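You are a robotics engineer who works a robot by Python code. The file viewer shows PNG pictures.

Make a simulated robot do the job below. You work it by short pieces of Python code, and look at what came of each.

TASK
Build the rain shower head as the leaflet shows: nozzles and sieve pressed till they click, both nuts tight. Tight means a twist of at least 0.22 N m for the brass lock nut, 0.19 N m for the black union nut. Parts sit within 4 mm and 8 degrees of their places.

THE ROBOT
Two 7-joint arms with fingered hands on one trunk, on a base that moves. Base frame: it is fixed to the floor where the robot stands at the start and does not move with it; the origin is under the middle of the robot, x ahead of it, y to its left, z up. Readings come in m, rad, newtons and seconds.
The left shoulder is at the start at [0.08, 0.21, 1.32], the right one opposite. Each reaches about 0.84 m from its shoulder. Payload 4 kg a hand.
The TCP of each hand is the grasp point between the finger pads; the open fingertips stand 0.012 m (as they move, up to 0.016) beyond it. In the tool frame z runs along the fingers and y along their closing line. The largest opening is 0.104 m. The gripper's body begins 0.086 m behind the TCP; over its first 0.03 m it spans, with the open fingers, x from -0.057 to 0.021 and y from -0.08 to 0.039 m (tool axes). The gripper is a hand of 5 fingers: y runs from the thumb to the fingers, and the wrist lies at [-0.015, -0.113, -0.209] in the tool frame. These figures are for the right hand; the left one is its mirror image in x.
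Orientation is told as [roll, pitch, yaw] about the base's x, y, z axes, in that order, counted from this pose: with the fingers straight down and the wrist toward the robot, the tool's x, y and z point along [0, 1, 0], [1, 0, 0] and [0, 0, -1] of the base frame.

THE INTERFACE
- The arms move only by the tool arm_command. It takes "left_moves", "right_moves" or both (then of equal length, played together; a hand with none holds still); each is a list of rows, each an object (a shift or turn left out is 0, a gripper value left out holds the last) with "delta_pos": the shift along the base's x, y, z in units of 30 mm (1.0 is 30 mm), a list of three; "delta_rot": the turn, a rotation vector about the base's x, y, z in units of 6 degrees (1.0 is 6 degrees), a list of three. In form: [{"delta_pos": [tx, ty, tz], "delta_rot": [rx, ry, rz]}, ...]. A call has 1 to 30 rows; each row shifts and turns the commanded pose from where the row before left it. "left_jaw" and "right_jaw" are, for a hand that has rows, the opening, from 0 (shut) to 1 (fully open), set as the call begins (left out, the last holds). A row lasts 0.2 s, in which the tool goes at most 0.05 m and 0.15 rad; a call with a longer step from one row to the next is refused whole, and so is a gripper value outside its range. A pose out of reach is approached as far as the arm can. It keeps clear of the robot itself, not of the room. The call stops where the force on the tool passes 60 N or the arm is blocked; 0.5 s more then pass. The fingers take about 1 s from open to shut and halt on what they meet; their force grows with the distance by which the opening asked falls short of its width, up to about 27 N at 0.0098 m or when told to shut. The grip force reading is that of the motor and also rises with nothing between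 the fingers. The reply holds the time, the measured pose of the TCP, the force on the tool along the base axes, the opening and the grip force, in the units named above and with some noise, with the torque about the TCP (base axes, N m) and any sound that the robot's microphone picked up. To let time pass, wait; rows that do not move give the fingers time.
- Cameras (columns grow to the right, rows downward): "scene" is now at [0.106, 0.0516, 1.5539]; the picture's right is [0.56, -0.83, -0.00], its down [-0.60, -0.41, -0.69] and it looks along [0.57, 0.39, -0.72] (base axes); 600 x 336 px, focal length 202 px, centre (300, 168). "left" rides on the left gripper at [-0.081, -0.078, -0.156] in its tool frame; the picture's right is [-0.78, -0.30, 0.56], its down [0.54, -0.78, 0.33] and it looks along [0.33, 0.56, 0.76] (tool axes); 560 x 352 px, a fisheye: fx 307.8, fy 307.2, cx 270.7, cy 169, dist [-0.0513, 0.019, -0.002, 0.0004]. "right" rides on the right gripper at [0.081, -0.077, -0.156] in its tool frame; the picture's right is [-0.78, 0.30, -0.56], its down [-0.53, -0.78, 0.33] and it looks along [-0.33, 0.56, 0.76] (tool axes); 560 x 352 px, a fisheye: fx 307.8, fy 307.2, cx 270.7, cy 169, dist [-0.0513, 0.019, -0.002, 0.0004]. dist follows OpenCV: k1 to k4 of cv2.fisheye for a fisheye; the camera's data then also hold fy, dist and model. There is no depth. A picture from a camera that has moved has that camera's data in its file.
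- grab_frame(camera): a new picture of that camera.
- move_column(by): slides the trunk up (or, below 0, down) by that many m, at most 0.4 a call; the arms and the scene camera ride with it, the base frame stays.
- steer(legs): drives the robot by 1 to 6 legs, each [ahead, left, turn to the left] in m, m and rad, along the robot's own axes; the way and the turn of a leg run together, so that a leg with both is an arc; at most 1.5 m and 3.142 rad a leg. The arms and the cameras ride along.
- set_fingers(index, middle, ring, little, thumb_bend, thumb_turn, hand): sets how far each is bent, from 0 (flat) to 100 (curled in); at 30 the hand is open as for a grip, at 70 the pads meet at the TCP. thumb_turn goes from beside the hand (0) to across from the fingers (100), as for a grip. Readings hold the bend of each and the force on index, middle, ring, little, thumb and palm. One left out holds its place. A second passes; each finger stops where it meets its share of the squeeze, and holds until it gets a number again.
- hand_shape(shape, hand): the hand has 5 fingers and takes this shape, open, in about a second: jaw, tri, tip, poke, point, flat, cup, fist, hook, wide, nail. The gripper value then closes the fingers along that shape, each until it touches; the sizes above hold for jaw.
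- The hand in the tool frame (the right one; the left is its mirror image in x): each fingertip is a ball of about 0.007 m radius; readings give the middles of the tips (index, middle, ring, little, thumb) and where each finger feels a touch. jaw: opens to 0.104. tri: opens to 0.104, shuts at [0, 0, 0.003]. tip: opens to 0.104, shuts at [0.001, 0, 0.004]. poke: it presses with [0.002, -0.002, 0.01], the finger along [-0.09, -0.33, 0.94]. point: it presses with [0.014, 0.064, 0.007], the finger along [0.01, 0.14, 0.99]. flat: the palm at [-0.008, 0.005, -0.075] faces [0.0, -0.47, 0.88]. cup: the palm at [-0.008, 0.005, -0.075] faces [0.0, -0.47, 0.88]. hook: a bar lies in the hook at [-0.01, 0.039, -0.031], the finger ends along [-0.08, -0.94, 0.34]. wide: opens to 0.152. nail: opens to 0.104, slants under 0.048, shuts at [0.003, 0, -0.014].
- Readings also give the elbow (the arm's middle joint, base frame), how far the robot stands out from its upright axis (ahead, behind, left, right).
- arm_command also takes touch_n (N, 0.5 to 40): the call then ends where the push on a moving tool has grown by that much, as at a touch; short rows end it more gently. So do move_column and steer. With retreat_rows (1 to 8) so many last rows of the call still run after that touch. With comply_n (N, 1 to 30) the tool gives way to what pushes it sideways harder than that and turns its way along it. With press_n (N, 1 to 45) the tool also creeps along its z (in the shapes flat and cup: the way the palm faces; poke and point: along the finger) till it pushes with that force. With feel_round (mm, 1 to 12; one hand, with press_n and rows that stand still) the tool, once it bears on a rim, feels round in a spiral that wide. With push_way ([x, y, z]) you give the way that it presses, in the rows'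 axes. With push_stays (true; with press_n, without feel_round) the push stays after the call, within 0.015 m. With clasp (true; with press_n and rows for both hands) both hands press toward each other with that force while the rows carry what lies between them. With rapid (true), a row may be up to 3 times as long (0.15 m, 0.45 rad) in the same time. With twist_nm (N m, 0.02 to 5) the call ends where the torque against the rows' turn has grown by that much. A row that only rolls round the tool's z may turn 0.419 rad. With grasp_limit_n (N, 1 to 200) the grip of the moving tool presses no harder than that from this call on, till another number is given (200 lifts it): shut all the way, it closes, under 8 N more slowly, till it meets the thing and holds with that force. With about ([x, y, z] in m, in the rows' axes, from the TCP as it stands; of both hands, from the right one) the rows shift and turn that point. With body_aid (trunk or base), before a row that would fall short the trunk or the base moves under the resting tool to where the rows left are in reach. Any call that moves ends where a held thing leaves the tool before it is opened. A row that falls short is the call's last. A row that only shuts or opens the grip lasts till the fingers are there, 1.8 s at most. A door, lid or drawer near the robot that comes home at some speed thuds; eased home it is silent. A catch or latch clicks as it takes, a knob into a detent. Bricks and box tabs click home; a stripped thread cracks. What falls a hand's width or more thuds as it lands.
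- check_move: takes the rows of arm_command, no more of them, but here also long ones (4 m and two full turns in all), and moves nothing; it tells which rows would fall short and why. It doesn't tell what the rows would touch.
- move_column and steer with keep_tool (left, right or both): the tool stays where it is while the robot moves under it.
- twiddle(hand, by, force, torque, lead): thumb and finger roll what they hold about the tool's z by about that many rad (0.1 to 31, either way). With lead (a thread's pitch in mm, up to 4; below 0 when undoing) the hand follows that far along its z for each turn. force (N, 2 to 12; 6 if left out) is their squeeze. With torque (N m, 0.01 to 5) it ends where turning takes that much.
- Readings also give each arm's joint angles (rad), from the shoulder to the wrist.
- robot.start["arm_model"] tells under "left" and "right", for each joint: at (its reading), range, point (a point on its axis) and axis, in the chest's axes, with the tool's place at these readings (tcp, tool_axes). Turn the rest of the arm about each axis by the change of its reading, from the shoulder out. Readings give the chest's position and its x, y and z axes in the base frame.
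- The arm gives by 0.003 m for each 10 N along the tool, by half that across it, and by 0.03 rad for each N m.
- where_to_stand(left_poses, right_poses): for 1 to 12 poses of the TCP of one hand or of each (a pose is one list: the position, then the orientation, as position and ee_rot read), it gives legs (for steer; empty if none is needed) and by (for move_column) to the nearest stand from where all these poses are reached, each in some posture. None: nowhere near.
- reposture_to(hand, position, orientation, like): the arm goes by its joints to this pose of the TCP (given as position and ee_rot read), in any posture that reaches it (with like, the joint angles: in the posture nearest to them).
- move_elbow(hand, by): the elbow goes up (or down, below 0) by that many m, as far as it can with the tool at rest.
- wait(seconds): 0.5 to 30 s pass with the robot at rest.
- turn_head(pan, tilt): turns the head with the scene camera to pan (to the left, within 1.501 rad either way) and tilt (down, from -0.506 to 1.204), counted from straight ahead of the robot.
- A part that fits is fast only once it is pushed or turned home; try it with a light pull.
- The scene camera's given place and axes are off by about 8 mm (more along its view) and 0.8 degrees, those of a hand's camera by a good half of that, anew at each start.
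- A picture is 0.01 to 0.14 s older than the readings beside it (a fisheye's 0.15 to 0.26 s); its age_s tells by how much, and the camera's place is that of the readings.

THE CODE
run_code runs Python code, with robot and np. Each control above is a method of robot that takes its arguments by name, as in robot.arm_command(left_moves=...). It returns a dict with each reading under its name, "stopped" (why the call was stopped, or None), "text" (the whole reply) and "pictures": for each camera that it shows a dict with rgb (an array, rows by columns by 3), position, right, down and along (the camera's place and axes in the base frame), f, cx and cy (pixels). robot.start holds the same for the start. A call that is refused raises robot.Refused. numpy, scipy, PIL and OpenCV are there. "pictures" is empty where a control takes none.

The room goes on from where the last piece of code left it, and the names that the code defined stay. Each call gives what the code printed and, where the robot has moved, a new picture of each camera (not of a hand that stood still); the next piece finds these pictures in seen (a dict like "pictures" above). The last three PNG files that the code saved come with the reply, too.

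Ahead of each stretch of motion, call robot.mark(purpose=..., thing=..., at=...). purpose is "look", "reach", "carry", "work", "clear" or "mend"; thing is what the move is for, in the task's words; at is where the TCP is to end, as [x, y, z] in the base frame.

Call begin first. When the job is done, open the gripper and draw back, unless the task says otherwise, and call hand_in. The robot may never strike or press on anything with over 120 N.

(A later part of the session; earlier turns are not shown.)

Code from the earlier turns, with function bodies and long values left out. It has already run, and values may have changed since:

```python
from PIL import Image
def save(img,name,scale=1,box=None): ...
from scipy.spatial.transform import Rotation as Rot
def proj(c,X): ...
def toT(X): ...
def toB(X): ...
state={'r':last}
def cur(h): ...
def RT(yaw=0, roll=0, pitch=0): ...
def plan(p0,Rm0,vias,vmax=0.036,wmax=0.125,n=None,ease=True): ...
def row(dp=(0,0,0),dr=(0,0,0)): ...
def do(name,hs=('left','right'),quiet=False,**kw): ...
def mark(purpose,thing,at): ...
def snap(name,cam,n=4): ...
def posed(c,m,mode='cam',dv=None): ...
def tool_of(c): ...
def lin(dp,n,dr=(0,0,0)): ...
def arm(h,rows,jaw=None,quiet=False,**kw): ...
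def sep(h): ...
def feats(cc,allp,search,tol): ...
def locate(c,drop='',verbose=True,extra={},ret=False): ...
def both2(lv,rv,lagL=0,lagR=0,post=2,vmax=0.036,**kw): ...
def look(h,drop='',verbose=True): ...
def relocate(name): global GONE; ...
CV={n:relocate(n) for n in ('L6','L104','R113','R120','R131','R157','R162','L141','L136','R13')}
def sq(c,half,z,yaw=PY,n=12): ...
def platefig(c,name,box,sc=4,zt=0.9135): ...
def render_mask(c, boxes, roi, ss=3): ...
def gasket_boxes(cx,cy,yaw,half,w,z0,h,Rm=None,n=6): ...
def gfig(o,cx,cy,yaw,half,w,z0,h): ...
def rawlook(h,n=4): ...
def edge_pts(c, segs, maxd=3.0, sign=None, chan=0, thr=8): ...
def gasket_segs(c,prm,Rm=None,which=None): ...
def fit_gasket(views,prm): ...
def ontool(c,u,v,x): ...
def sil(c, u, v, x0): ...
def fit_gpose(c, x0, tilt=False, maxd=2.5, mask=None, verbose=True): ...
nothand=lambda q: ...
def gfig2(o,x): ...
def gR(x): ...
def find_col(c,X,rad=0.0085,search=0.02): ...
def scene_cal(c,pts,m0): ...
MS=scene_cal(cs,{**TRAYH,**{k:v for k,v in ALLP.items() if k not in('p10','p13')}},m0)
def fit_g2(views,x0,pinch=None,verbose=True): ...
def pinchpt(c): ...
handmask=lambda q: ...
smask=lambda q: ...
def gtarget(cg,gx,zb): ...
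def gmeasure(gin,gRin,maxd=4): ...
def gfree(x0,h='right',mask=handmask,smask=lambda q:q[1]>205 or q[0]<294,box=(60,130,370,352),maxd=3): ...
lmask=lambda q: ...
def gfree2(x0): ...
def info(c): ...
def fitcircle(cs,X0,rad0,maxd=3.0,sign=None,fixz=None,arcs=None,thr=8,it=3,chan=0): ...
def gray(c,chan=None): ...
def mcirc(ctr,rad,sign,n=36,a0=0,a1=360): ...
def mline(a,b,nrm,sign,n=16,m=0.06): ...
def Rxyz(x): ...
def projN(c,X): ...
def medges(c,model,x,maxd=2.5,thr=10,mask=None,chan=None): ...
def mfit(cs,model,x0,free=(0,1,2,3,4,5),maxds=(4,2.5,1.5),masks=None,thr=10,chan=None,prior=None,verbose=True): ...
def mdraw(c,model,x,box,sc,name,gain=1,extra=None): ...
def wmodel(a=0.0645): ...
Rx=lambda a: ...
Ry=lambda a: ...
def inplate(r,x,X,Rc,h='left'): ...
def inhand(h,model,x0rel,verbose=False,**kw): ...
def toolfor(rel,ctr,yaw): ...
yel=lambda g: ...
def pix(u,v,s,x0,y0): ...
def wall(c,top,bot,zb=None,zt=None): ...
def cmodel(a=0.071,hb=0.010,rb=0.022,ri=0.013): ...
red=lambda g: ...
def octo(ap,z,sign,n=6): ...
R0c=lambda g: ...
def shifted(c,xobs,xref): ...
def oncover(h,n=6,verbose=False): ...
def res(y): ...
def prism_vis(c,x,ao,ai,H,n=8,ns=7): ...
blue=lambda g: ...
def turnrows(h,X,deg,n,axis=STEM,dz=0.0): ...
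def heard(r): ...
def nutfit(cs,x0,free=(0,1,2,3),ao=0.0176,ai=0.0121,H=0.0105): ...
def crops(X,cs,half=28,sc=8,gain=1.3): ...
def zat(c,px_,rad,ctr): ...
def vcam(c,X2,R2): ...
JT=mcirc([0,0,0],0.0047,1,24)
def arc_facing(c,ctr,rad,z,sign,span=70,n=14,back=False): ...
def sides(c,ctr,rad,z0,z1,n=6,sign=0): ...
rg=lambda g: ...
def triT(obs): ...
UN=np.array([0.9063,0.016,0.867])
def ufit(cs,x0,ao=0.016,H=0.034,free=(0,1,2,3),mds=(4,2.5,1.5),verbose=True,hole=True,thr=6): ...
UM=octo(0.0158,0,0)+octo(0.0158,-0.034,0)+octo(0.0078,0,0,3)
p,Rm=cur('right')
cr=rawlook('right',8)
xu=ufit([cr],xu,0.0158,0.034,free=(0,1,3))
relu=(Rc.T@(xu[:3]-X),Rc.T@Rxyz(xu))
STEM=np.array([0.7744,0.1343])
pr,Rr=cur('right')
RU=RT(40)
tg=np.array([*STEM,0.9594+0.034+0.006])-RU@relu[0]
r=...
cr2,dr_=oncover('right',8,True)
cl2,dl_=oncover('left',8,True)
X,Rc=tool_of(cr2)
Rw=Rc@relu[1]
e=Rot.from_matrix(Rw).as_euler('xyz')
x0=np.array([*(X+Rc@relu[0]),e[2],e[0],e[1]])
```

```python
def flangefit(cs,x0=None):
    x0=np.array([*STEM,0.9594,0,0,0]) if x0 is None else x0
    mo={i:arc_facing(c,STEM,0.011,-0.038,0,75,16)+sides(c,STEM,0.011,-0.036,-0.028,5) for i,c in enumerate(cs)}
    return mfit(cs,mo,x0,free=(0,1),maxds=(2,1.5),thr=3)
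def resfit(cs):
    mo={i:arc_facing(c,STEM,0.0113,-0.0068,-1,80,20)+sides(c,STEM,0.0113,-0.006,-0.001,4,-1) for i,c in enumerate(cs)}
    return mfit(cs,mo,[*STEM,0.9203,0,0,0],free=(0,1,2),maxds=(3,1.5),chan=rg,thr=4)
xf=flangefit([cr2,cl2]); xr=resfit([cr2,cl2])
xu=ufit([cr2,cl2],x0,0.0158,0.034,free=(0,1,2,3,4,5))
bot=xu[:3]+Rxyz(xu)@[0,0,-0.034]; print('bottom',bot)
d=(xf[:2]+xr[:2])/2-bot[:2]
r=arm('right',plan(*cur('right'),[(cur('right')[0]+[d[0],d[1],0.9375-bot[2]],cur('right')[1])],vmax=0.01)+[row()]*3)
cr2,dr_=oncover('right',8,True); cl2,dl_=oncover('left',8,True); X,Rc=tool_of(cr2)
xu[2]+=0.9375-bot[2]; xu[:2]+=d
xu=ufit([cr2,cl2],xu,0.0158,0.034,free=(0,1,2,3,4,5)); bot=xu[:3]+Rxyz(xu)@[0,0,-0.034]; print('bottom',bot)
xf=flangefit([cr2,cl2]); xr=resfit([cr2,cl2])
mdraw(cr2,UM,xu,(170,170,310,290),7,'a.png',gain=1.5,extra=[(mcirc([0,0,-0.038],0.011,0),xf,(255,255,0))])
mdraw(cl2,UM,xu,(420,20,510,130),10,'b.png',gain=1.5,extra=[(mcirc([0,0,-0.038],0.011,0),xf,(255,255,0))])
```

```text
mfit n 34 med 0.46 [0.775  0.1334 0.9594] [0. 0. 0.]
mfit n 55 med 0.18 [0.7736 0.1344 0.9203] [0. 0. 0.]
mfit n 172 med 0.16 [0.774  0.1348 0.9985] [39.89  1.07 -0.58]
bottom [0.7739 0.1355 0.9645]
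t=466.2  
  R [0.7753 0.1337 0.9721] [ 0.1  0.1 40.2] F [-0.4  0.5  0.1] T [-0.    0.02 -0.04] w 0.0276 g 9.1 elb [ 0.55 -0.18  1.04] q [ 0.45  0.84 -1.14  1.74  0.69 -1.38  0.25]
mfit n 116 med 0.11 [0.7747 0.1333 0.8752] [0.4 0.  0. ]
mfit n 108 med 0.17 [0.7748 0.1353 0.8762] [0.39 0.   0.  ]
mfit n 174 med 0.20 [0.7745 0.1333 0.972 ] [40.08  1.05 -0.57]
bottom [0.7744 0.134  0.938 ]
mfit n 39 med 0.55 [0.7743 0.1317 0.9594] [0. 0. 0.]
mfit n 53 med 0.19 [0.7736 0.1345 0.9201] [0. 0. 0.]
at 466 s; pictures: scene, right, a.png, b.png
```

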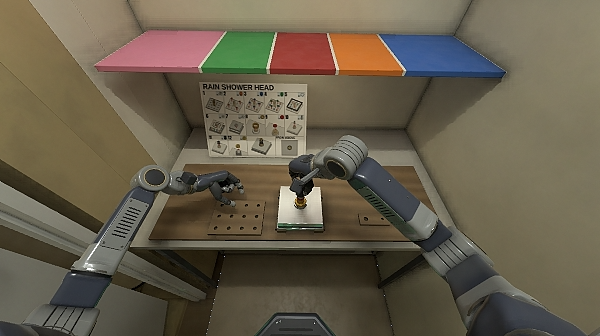

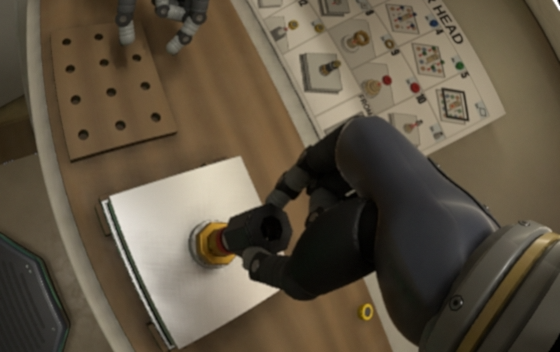

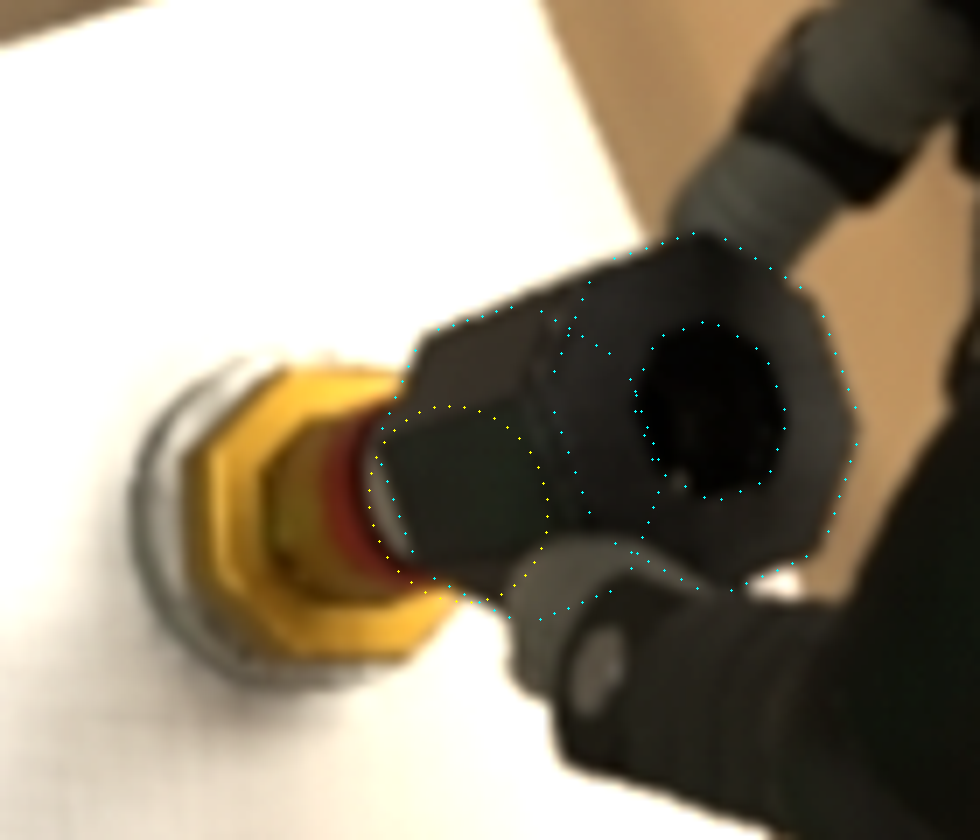

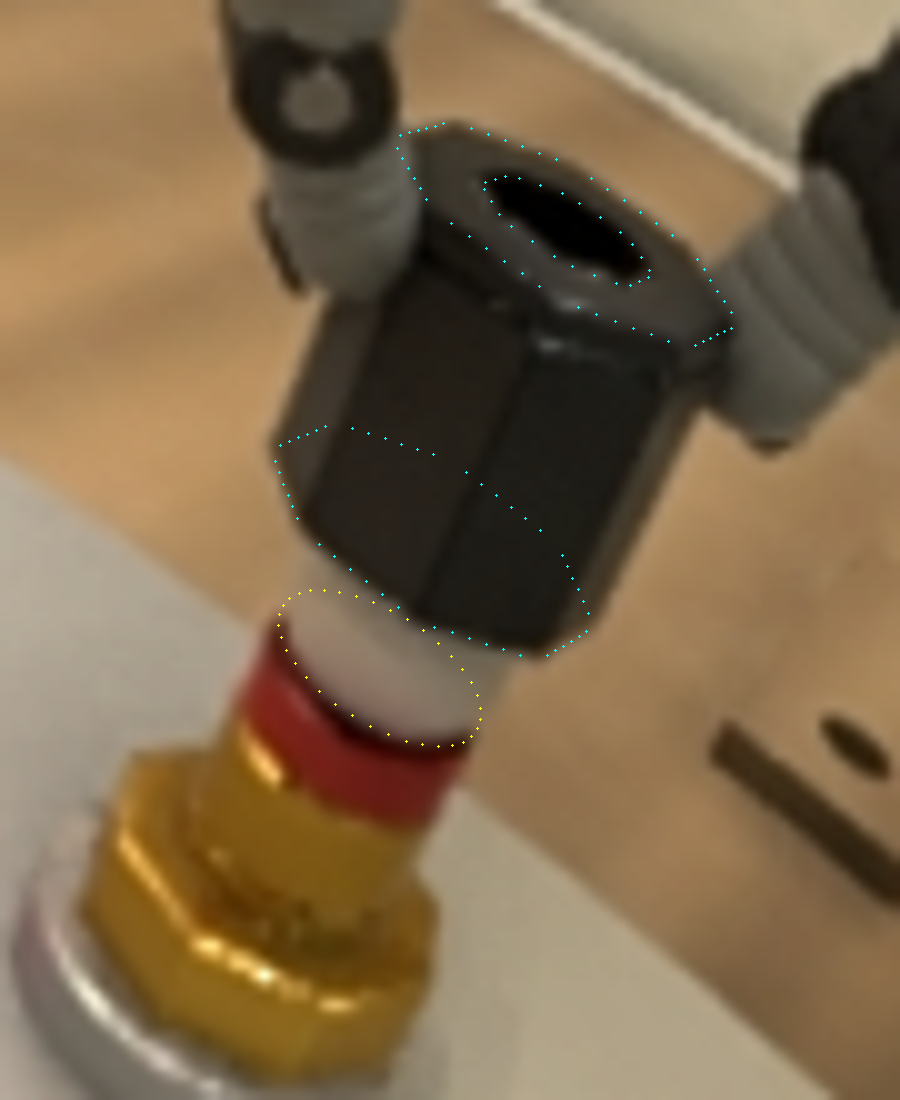

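```python
r=arm('right',[row((-0.0003,0.0005,-0.001))]+lin((0,0,-0.034),14)+[row()]*2,touch_n=2.0)
cr2,dr_=oncover('right',8,True); cl2,dl_=oncover('left',8,True); X,Rc=tool_of(cr2); print(X,r['right_finger forces'])
x0=xu.copy(); x0[:3]=X+Rc@relu[0]
xu=ufit([cr2,cl2],x0,0.0158,0.034,free=(0,1,2,3,4,5),hole=False); bot=xu[:3]+Rxyz(xu)@[0,0,-0.034]; print('bottom',bot)
mdraw(cr2,UM,xu,(170,170,310,290),7,'a.png',gain=1.5)
mdraw(cl2,UM,xu,(420,20,510,130),10,'b.png',gain=1.5)
```

```text
t=467.4 STOP: stopped in row 4 (right hand): the force on the tool changed by as much as was asked; the commanded pose now lies on the row's line, as far along as the tool got 
  R [0.7754 0.1362 0.969 ] [ 0.2  0.1 40.2] F [-0.3 -0.3  1.2] T [-0.01  0.02  0.01] w 0.0276 g 8.6 elb [ 0.56 -0.17  1.05] q [ 0.44  0.84 -1.14  1.74  0.68 -1.37  0.25]
mfit n 118 med 0.12 [0.775  0.1342 0.8746] [0.41 0.   0.  ]
mfit n 109 med 0.17 [0.775  0.1354 0.8761] [0.36 0.   0.  ]
[0.7745 0.1371 0.9692] [8.6, 0.0, 0.1, 0.1, 8.8, 0.0]
mfit n 129 med 0.14 [0.7746 0.1348 0.9696] [41.1  -0.38 -0.  ]
bottom [0.7747 0.1346 0.9356]
at 467 s; pictures: scene, a.png, b.png
```

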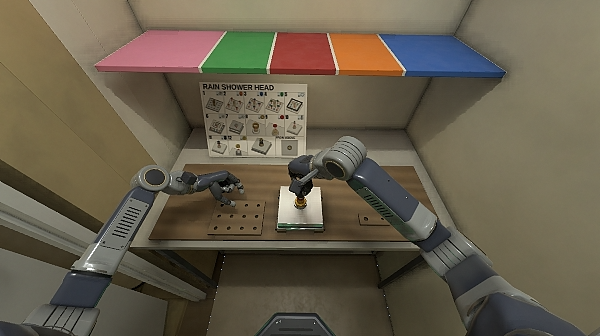

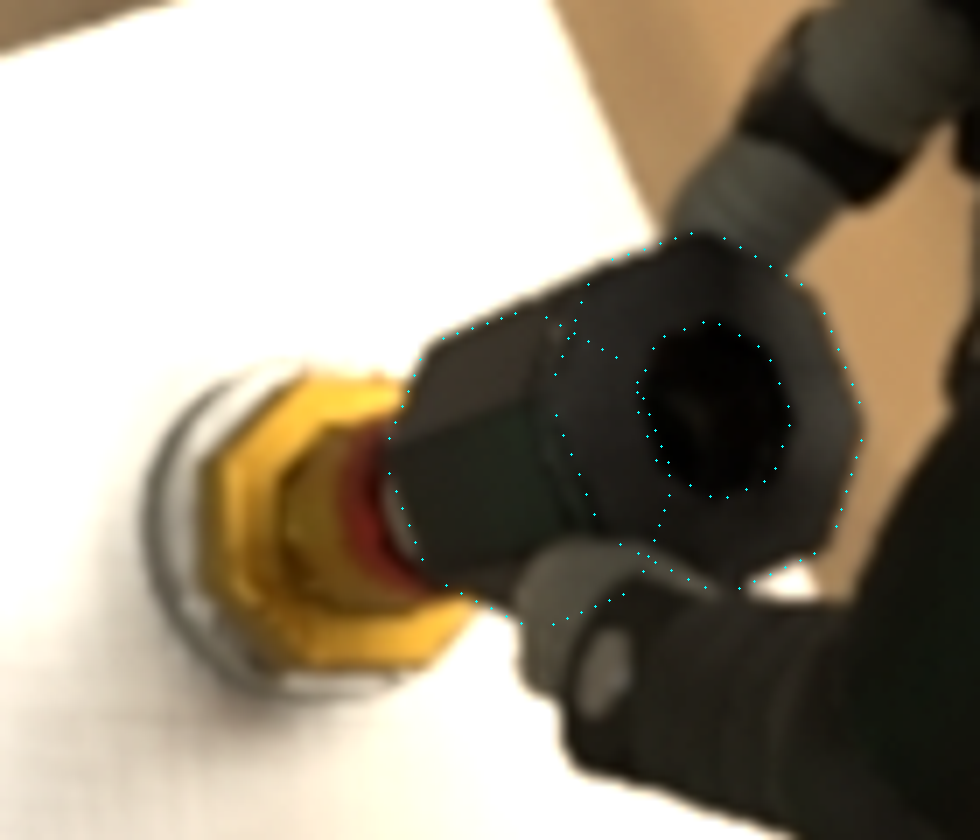

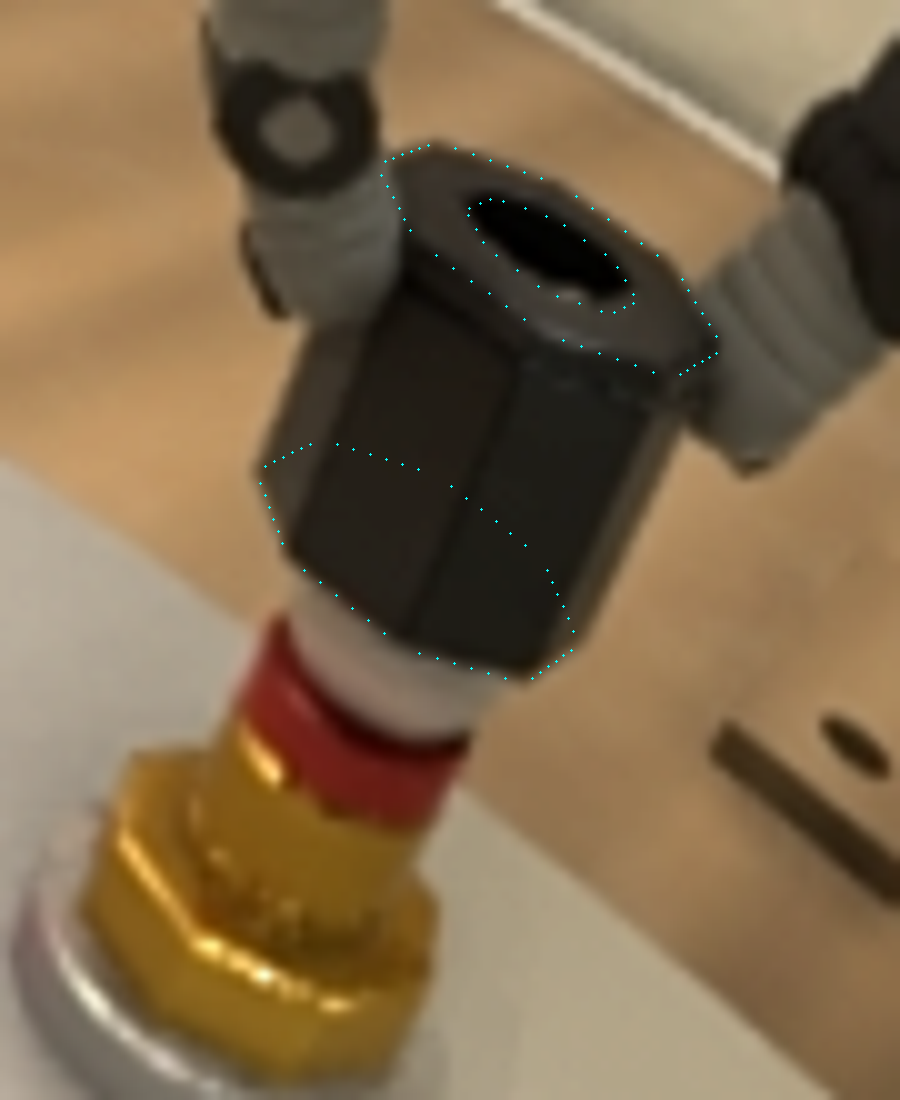

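```python
cl2,dl_=oncover('left',12); cr2,dr_=oncover('right',12)
a=np.array(Image.fromarray(np.clip(CV['Lv2']['rgb']*1.6,0,255).astype(np.uint8)).crop((435,65,485,110)).resize((700,630),Image.BICUBIC))
b=np.array(Image.fromarray(np.clip(cl2['rgb']*1.6,0,255).astype(np.uint8)).crop((435,65,485,110)).resize((700,630),Image.BICUBIC))
save(np.hstack([a,b]),'a.png')
save(np.clip(cr2['rgb']*3,0,255).astype(np.uint8),'b.png',11,(205,200,300,270))
s=posed(snap('S7','scene',8),MS); save(s['rgb'],'c.png',16,(282,165,322,215))
xj0=mfit([CV['Lv2']],JT,[*STEM,0.9594,0,0,0],free=(0,1),maxds=(3,1.5))
print(r['right_wrist_force'],r['right_torque'])
```

```text
mfit n 24 med 0.10 [0.7751 0.1335 0.9594] [0. 0. 0.]
[-0.1, -0.4, 1.2] [-0.02, 0.01, 0.01]
at 467 s; pictures: a.png, b.png, c.png
```

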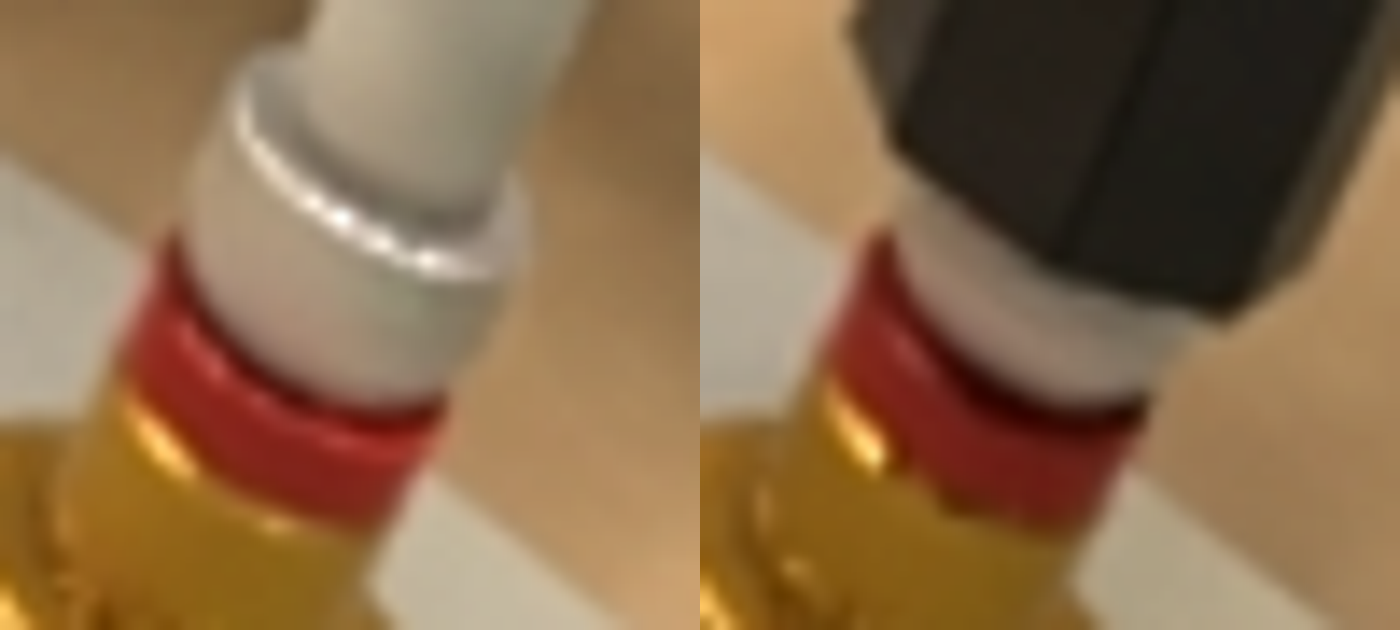

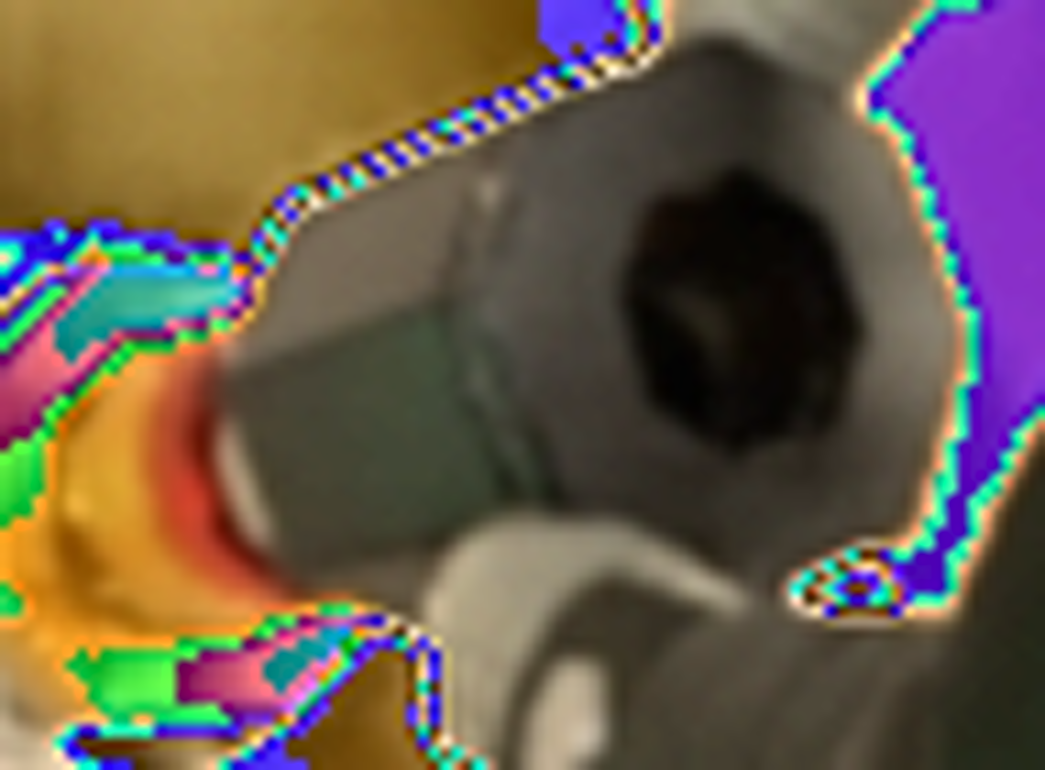

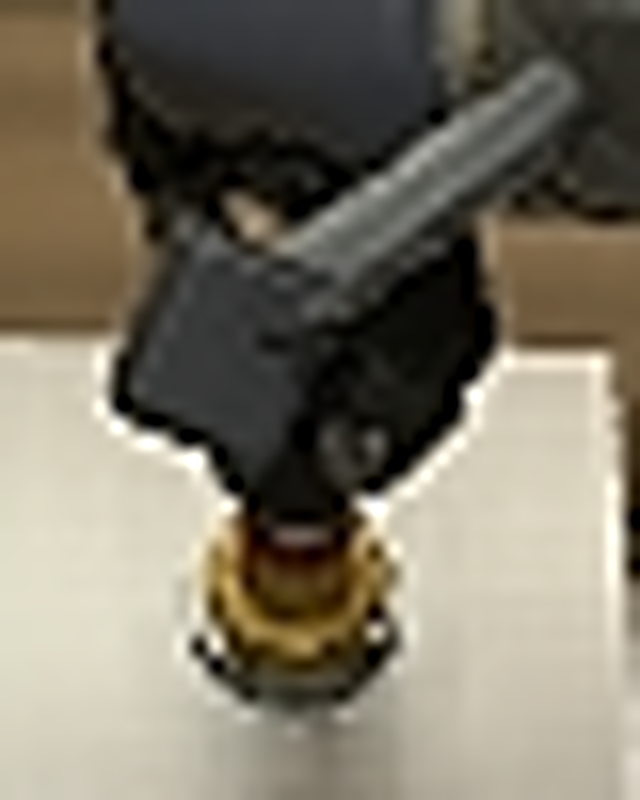

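```python
r=arm('right',[row((0.0,-0.0015,0.0005)),row()]+lin((0,0,-0.009),5)+[row()]*2,touch_n=2.0)
def unow(hole=False):
    global cr2,cl2,xu,X,Rc
    cr2,_=oncover('right',8); cl2,_=oncover('left',8); X,Rc=tool_of(cr2); print('tool',X,r['right_finger forces'],r.get('right_mean force'))
    x0=xu.copy(); x0[:3]=X+Rc@relu[0]
    xu=ufit([cr2,cl2],x0,0.0158,0.034,free=(0,1,2,3,4,5),hole=hole); bot=xu[:3]+Rxyz(xu)@[0,0,-0.034]; print('bottom',bot)
    mdraw(cr2,UM,xu,(170,170,310,290),7,'a.png',gain=1.5)
    mdraw(cl2,UM,xu,(420,20,510,130),10,'b.png',gain=1.5)
    return bot
bot=unow()
```

```text
t=469.4  
  R [0.7747 0.1367 0.9596] [ 0.1  0.1 40.2] F [0.3 0.5 0. ] T [-0.01 -0.02 -0.01] w 0.0277 g 8.8 elb [ 0.55 -0.17  1.04] q [ 0.46  0.82 -1.16  1.73  0.66 -1.35  0.23]
tool [0.7747 0.1362 0.9597] [8.4, 0.0, 0.0, 0.0, 8.4, 0.1] [0.07, -0.23, -0.21]
mfit n 120 med 0.11 [0.7748 0.1339 0.9598] [40.21  0.44 -0.1 ]
bottom [0.7747 0.1341 0.9258]
at 469 s; pictures: scene, right, a.png, b.png
```

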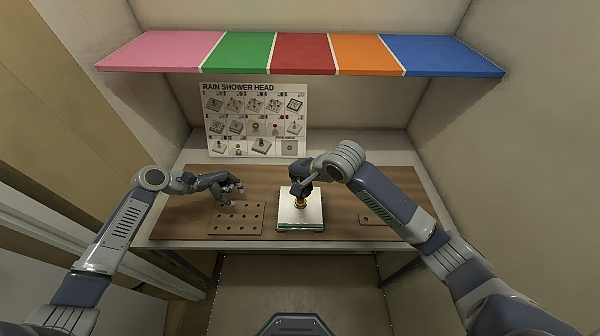

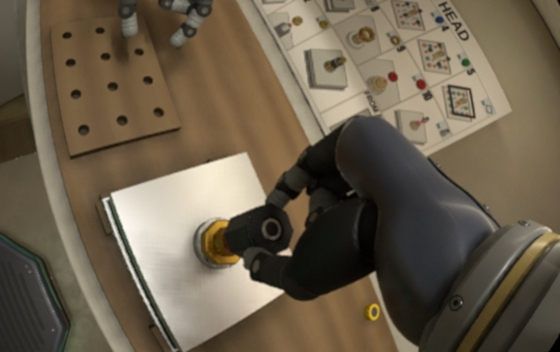

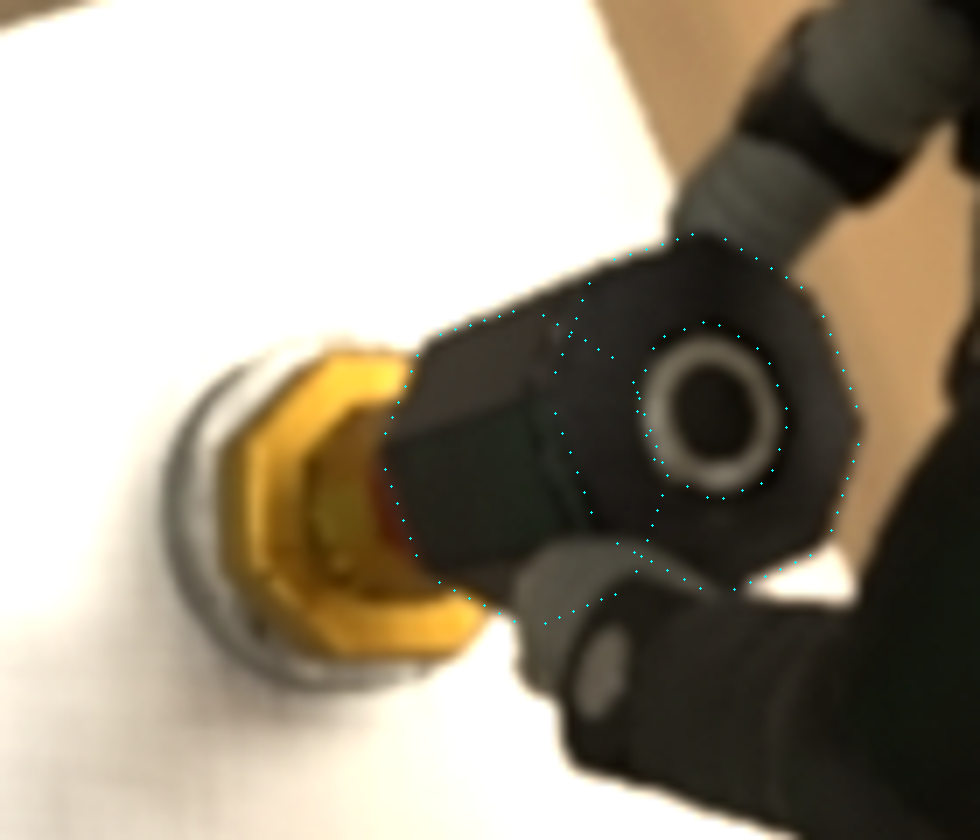

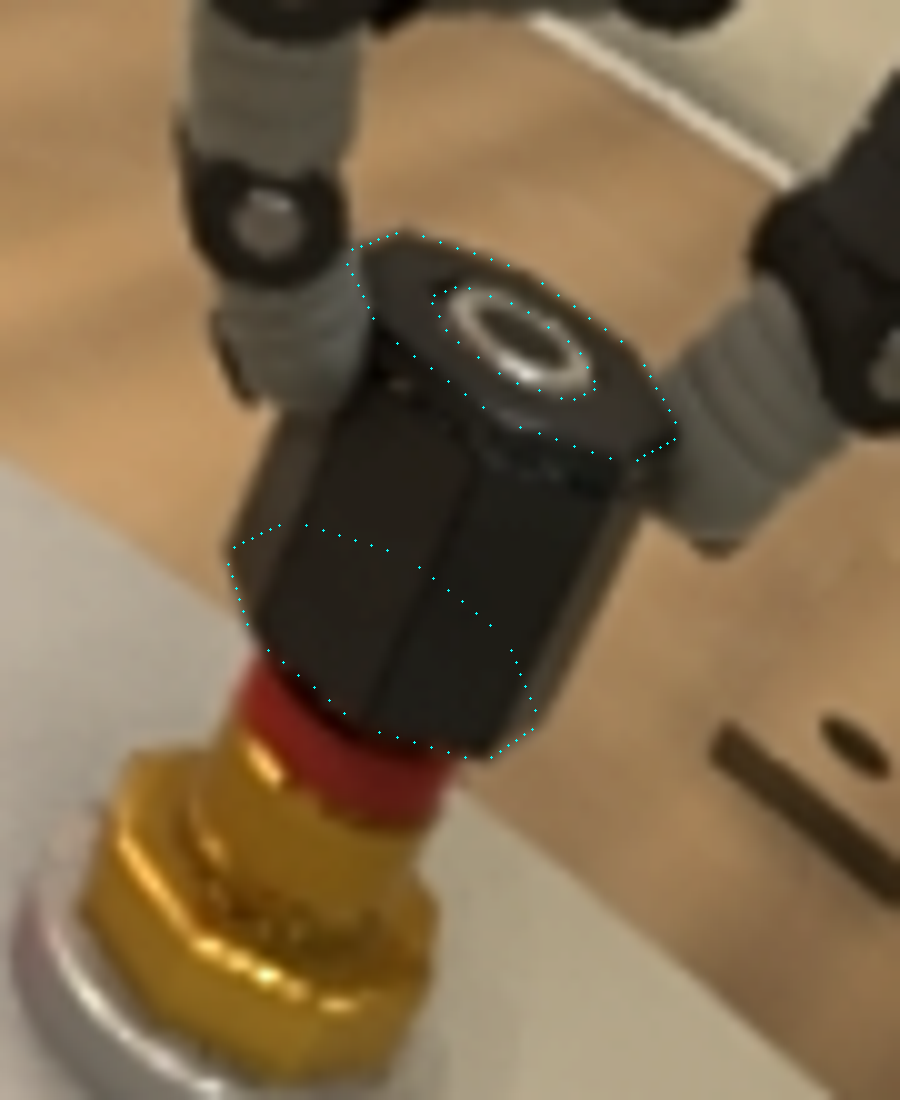

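```python
r=arm('right',[row((-0.0008,0.0003,-0.0005)),row((0,0,-0.001))]+lin((0,0,-0.022),11)+[row()]*2,touch_n=2.0)
bot=unow()
```

```text
t=472.1 STOP: stopped in row 11 (right hand): the force on the tool changed by as much as was asked; the commanded pose now lies on the row's line, as far along as the tool got 
  R [0.7748 0.1351 0.9453] [ 0.1  0.1 40.2] F [ 0.8  1.6 -1.1] T [ 0.06 -0.01  0.01] w 0.0275 g 9.4 elb [ 0.54 -0.18  1.03] q [ 0.47  0.78 -1.18  1.72  0.64 -1.32  0.22]
tool [0.7739 0.1361 0.9452] [8.9, 0.0, 0.1, 0.0, 8.0, 0.1] None
mfit n 113 med 0.13 [0.7738 0.1343 0.9453] [39.34  0.05 -0.35]
bottom [0.7739 0.1344 0.9113]
at 472 s; pictures: scene, right, a.png, b.png
```

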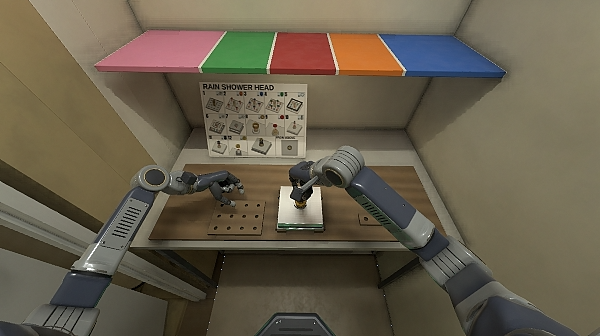

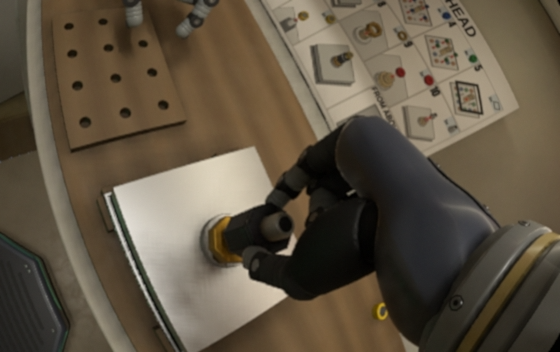

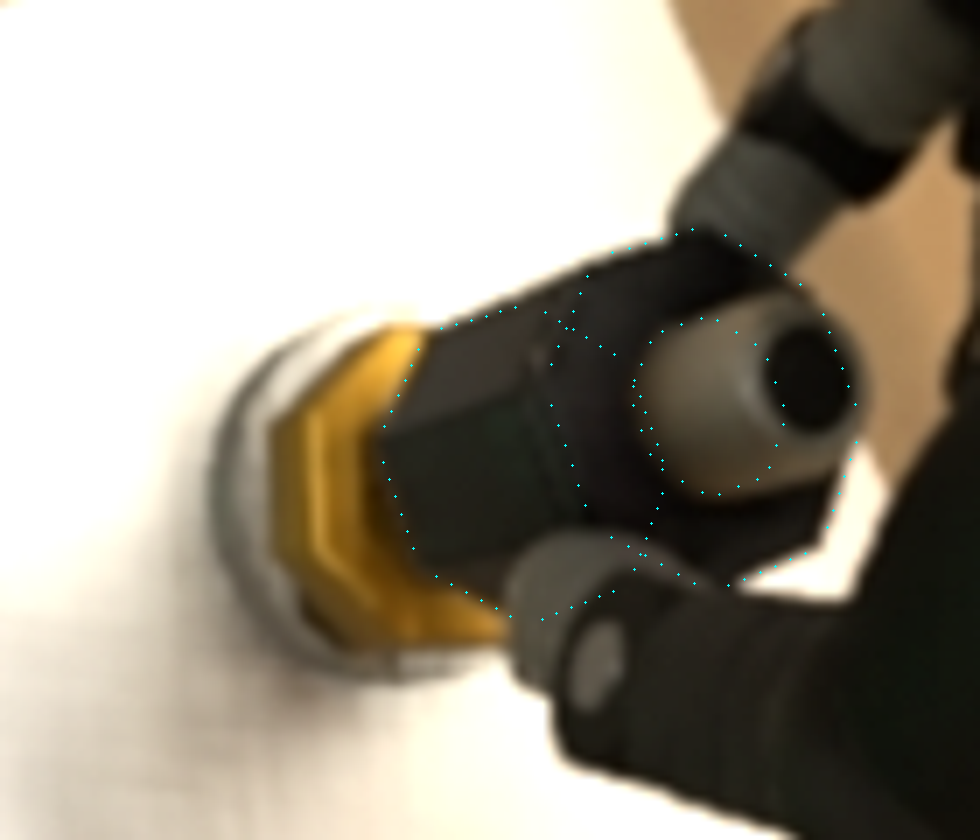

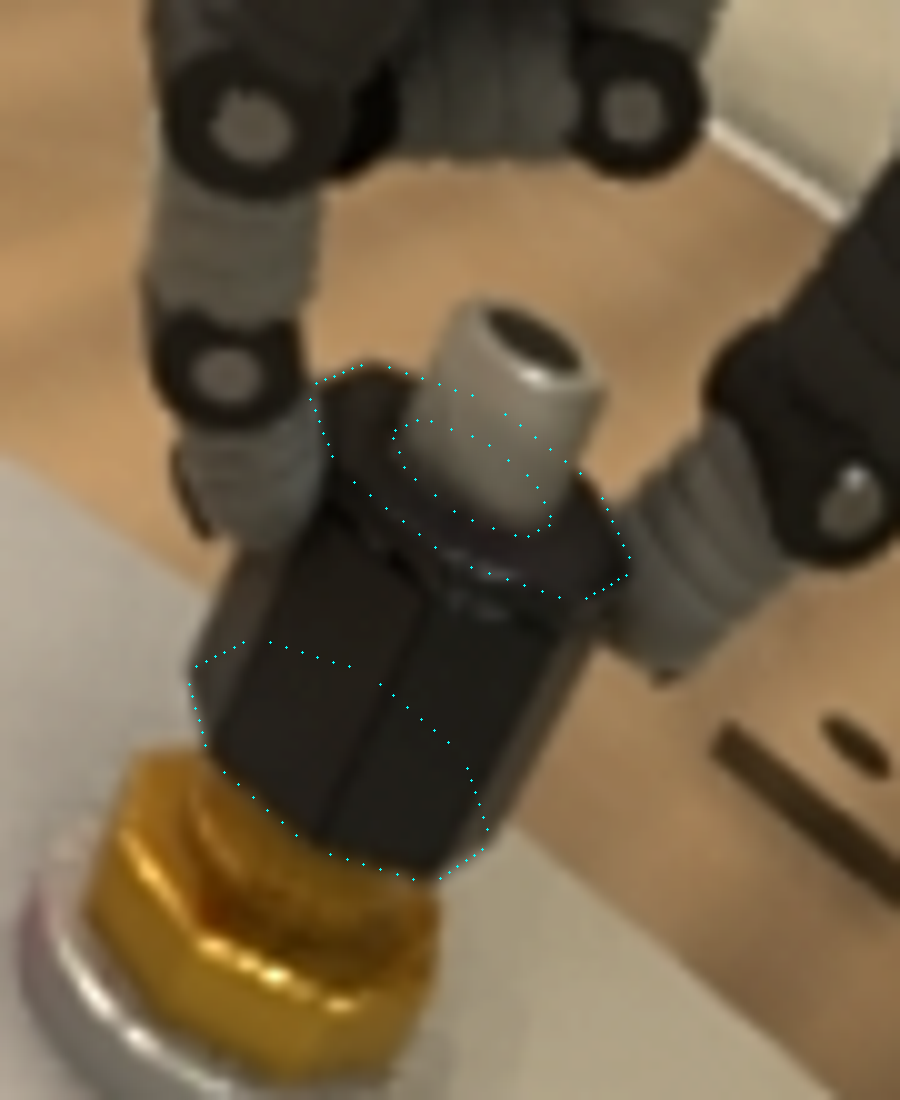

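```python
mark('work','black union nut',np.array([xu[0],xu[1],0.939]))
AX=xu[:2].copy()
r=arm('right',[row(),row()]+turnrows('right',X,-56,7,axis=AX)+[row()],press_n=2.5,twist_nm=0.12)
print(heard(r))
xu[3]-=np.radians(56)
bot=unow()
```

```text
t=474.6  
  R [0.7757 0.1343 0.9452] [  0.2  -0.2 -16. ] F [0.7 2.1 1.7] T [-0.02  0.02  0.02] w 0.0275 g 9.2 elb [ 0.56 -0.1   1.02] q [ 0.08  0.74 -1.05  1.66  0.02 -1.8   1.21]
[]
tool [0.7749 0.136  0.9451] [8.9, 0.0, 0.0, 0.0, 9.1, 0.0] None
mfit n 103 med 0.17 [0.7732 0.1341 0.9452] [-12.64   0.49  -1.54]
bottom [0.7742 0.1342 0.9112]
at 475 s; pictures: scene, right, a.png, b.png
```

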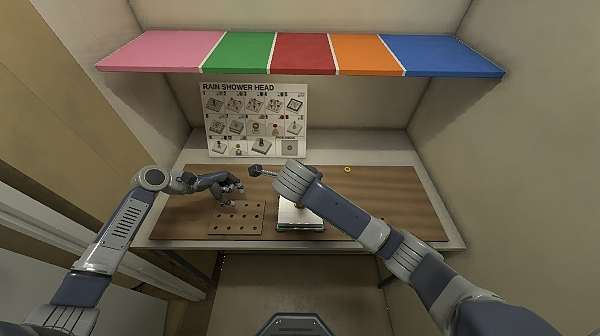

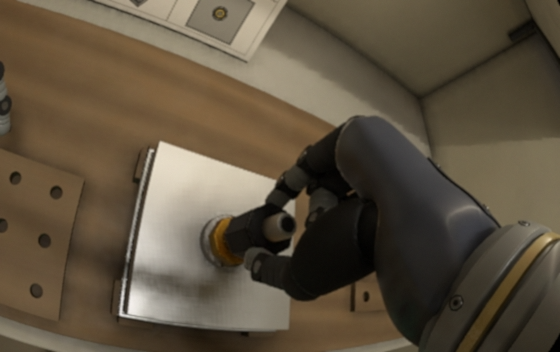

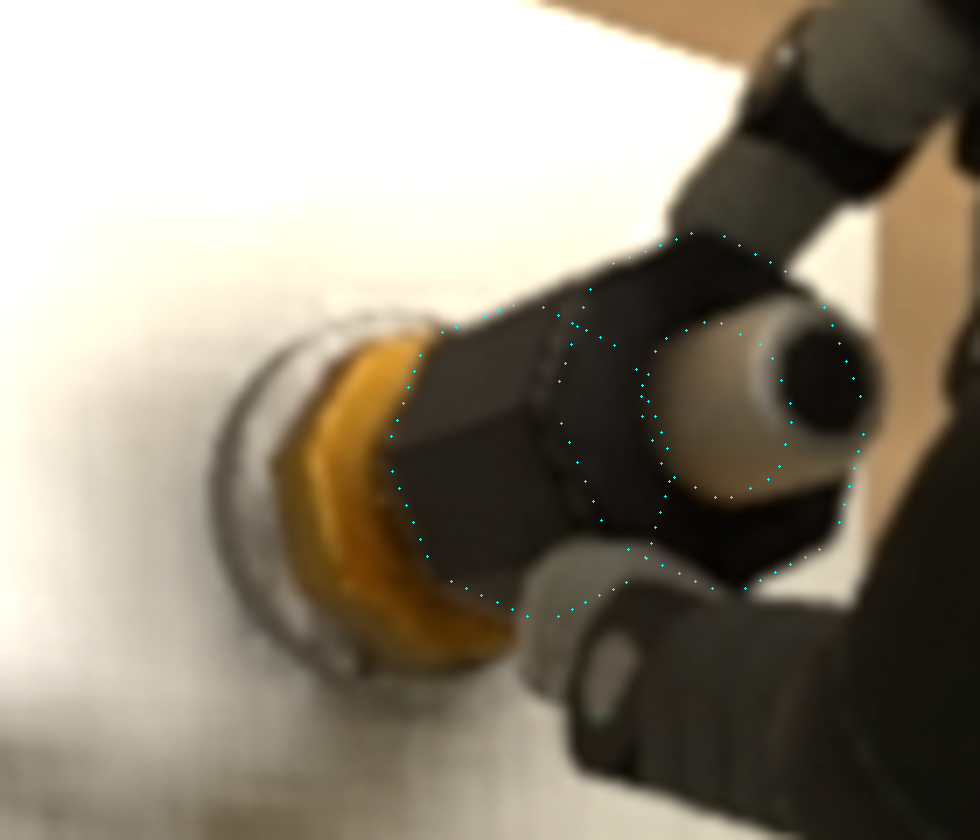

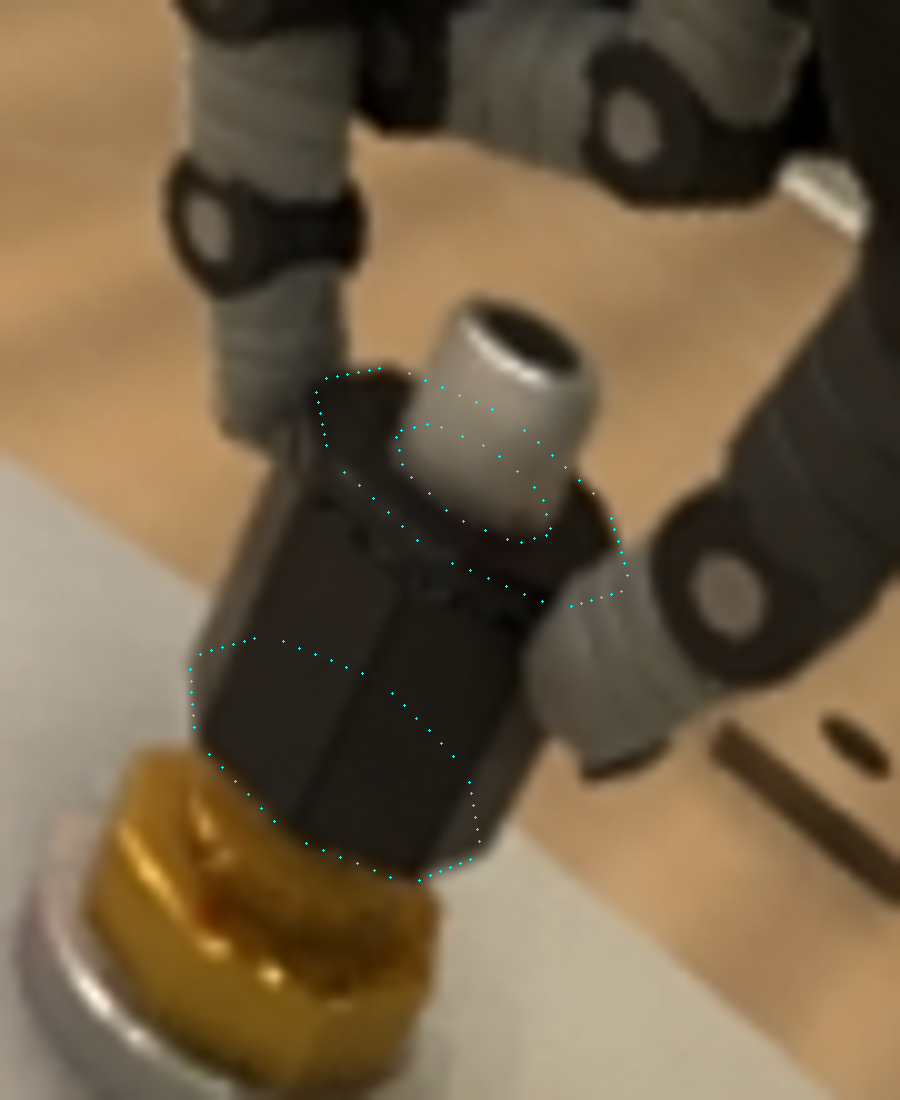

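```python
AX=np.array([0.7738,0.1343])
p,Rm=cur('right'); off=X-p
RN=RT(30)
tg=np.array([*AX,0.9438])-RN@np.array([0.0003,0,0])
r=arm('right',[row()]+plan(p,Rm,[(tg-np.array([0,0,0]),RN)],wmax=0.15)+[row()]*2,jaw=0.40,grasp_limit_n=200)
cr2,_=oncover('right',8); X,Rc=tool_of(cr2); print(X,r['right_finger forces'])
xu=ufit([cr2,cl2],xu,0.0158,0.034,free=(0,1,2,3),hole=False); inplate(r,xu,X,Rc,'right'); print(Rc.T@(np.array([*AX,xu[2]])-X))
```

```text
t=477.6  
  R [0.7744 0.1346 0.9423] [-0.1 -0.2 29.8] F [-0.9  0.5  0.2] T [-0.01  0.02  0.02] w 0.0424 g 0.1 elb [ 0.53 -0.16  1.02] q [ 0.43  0.72 -1.16  1.75  0.46 -1.38  0.4 ]
[0.7732 0.1339 0.942 ] [0.0, 0.0, 0.0, 0.0, 0.1, 0.0]
mfit n 115 med 0.17 [0.7732 0.134  0.945 ] [-14.47   0.49  -1.54]
 tips [array([20.1, 20. , -7.3]), array([ 5. , -9.4, 44.7]), array([-20.3, -20.2,  -5.2])]  touch []
[ 0.      0.0008 -0.003 ]
at 478 s; pictures: scene, right
```

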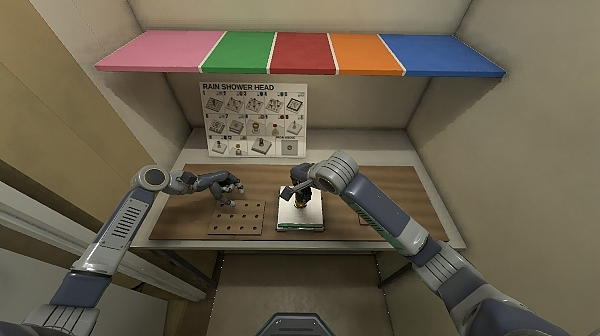

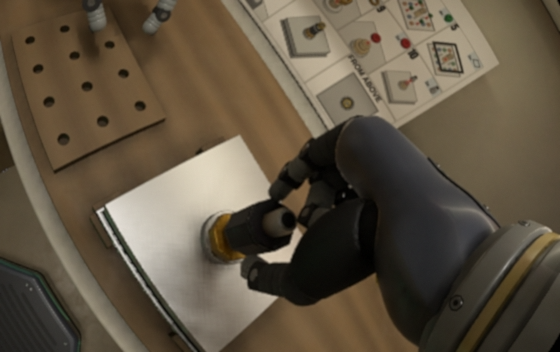

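```python
r=do('twiddle',hs=['right'],hand='right',by=12.5,force=6,torque=0.10,lead=1.1)
print(r['stopped'],[l for l in r['text'].split('\n') if not (l.startswith('left_') or l.startswith('right_'))][7:],r['right_finger forces'])
def ufree(z0):
    global cr2,cl2,xu,X,Rc
    cr2,_=oncover('right',8); cl2,_=oncover('left',8); X,Rc=tool_of(cr2); print('tool',X)
    best=None
    for dz in (0,-0.002):
      for y in (0,15,30):
        x=ufit([cr2,cl2],[*AX,z0+dz,np.radians(y),0,0],0.0158,0.034,free=(0,1,2,3),hole=False,verbose=False,mds=(3,1.5))
        Rm=Rxyz(x); rs=np.array([(np.ravel(proj(c,toB(x[:3]+Rm@P_)))-q)@n for c,P_,q,n in state['obs']]); sc=(np.abs(rs)<0.35).sum()
        if best is None or sc>best[0]: best=(sc,x)
    xu=best[1]; print('union',best[0],np.round(xu[:3],4),round(np.degrees(xu[3])%45,1))
    mdraw(cr2,UM,xu,(180,170,320,290),7,'a.png',gain=1.5)
    mdraw(cl2,UM,xu,(420,30,510,130),10,'b.png',gain=1.5)
ufree(0.942)
```

```text
t=514.2  ['fingers rolled: 12.462', 'strokes: 17']
  R [0.7742 0.134  0.9395] [ 0.1 -0.1 29.8] F [-0.1  0.   0.8] T [0.03 0.02 0.  ] w 0.0338 g 0.0 elb [ 0.53 -0.16  1.02] q [ 0.43  0.72 -1.16  1.75  0.46 -1.38  0.4 ]
None ['fingers rolled: 12.462', 'strokes: 17'] [0.0, 0.0, 0.0, 0.1, 0.0, 0.0]
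tool [0.7729 0.1346 0.9399]
union 96 [0.7737 0.1344 0.9415] 28.2
at 514 s; pictures: scene, right, a.png, b.png
```

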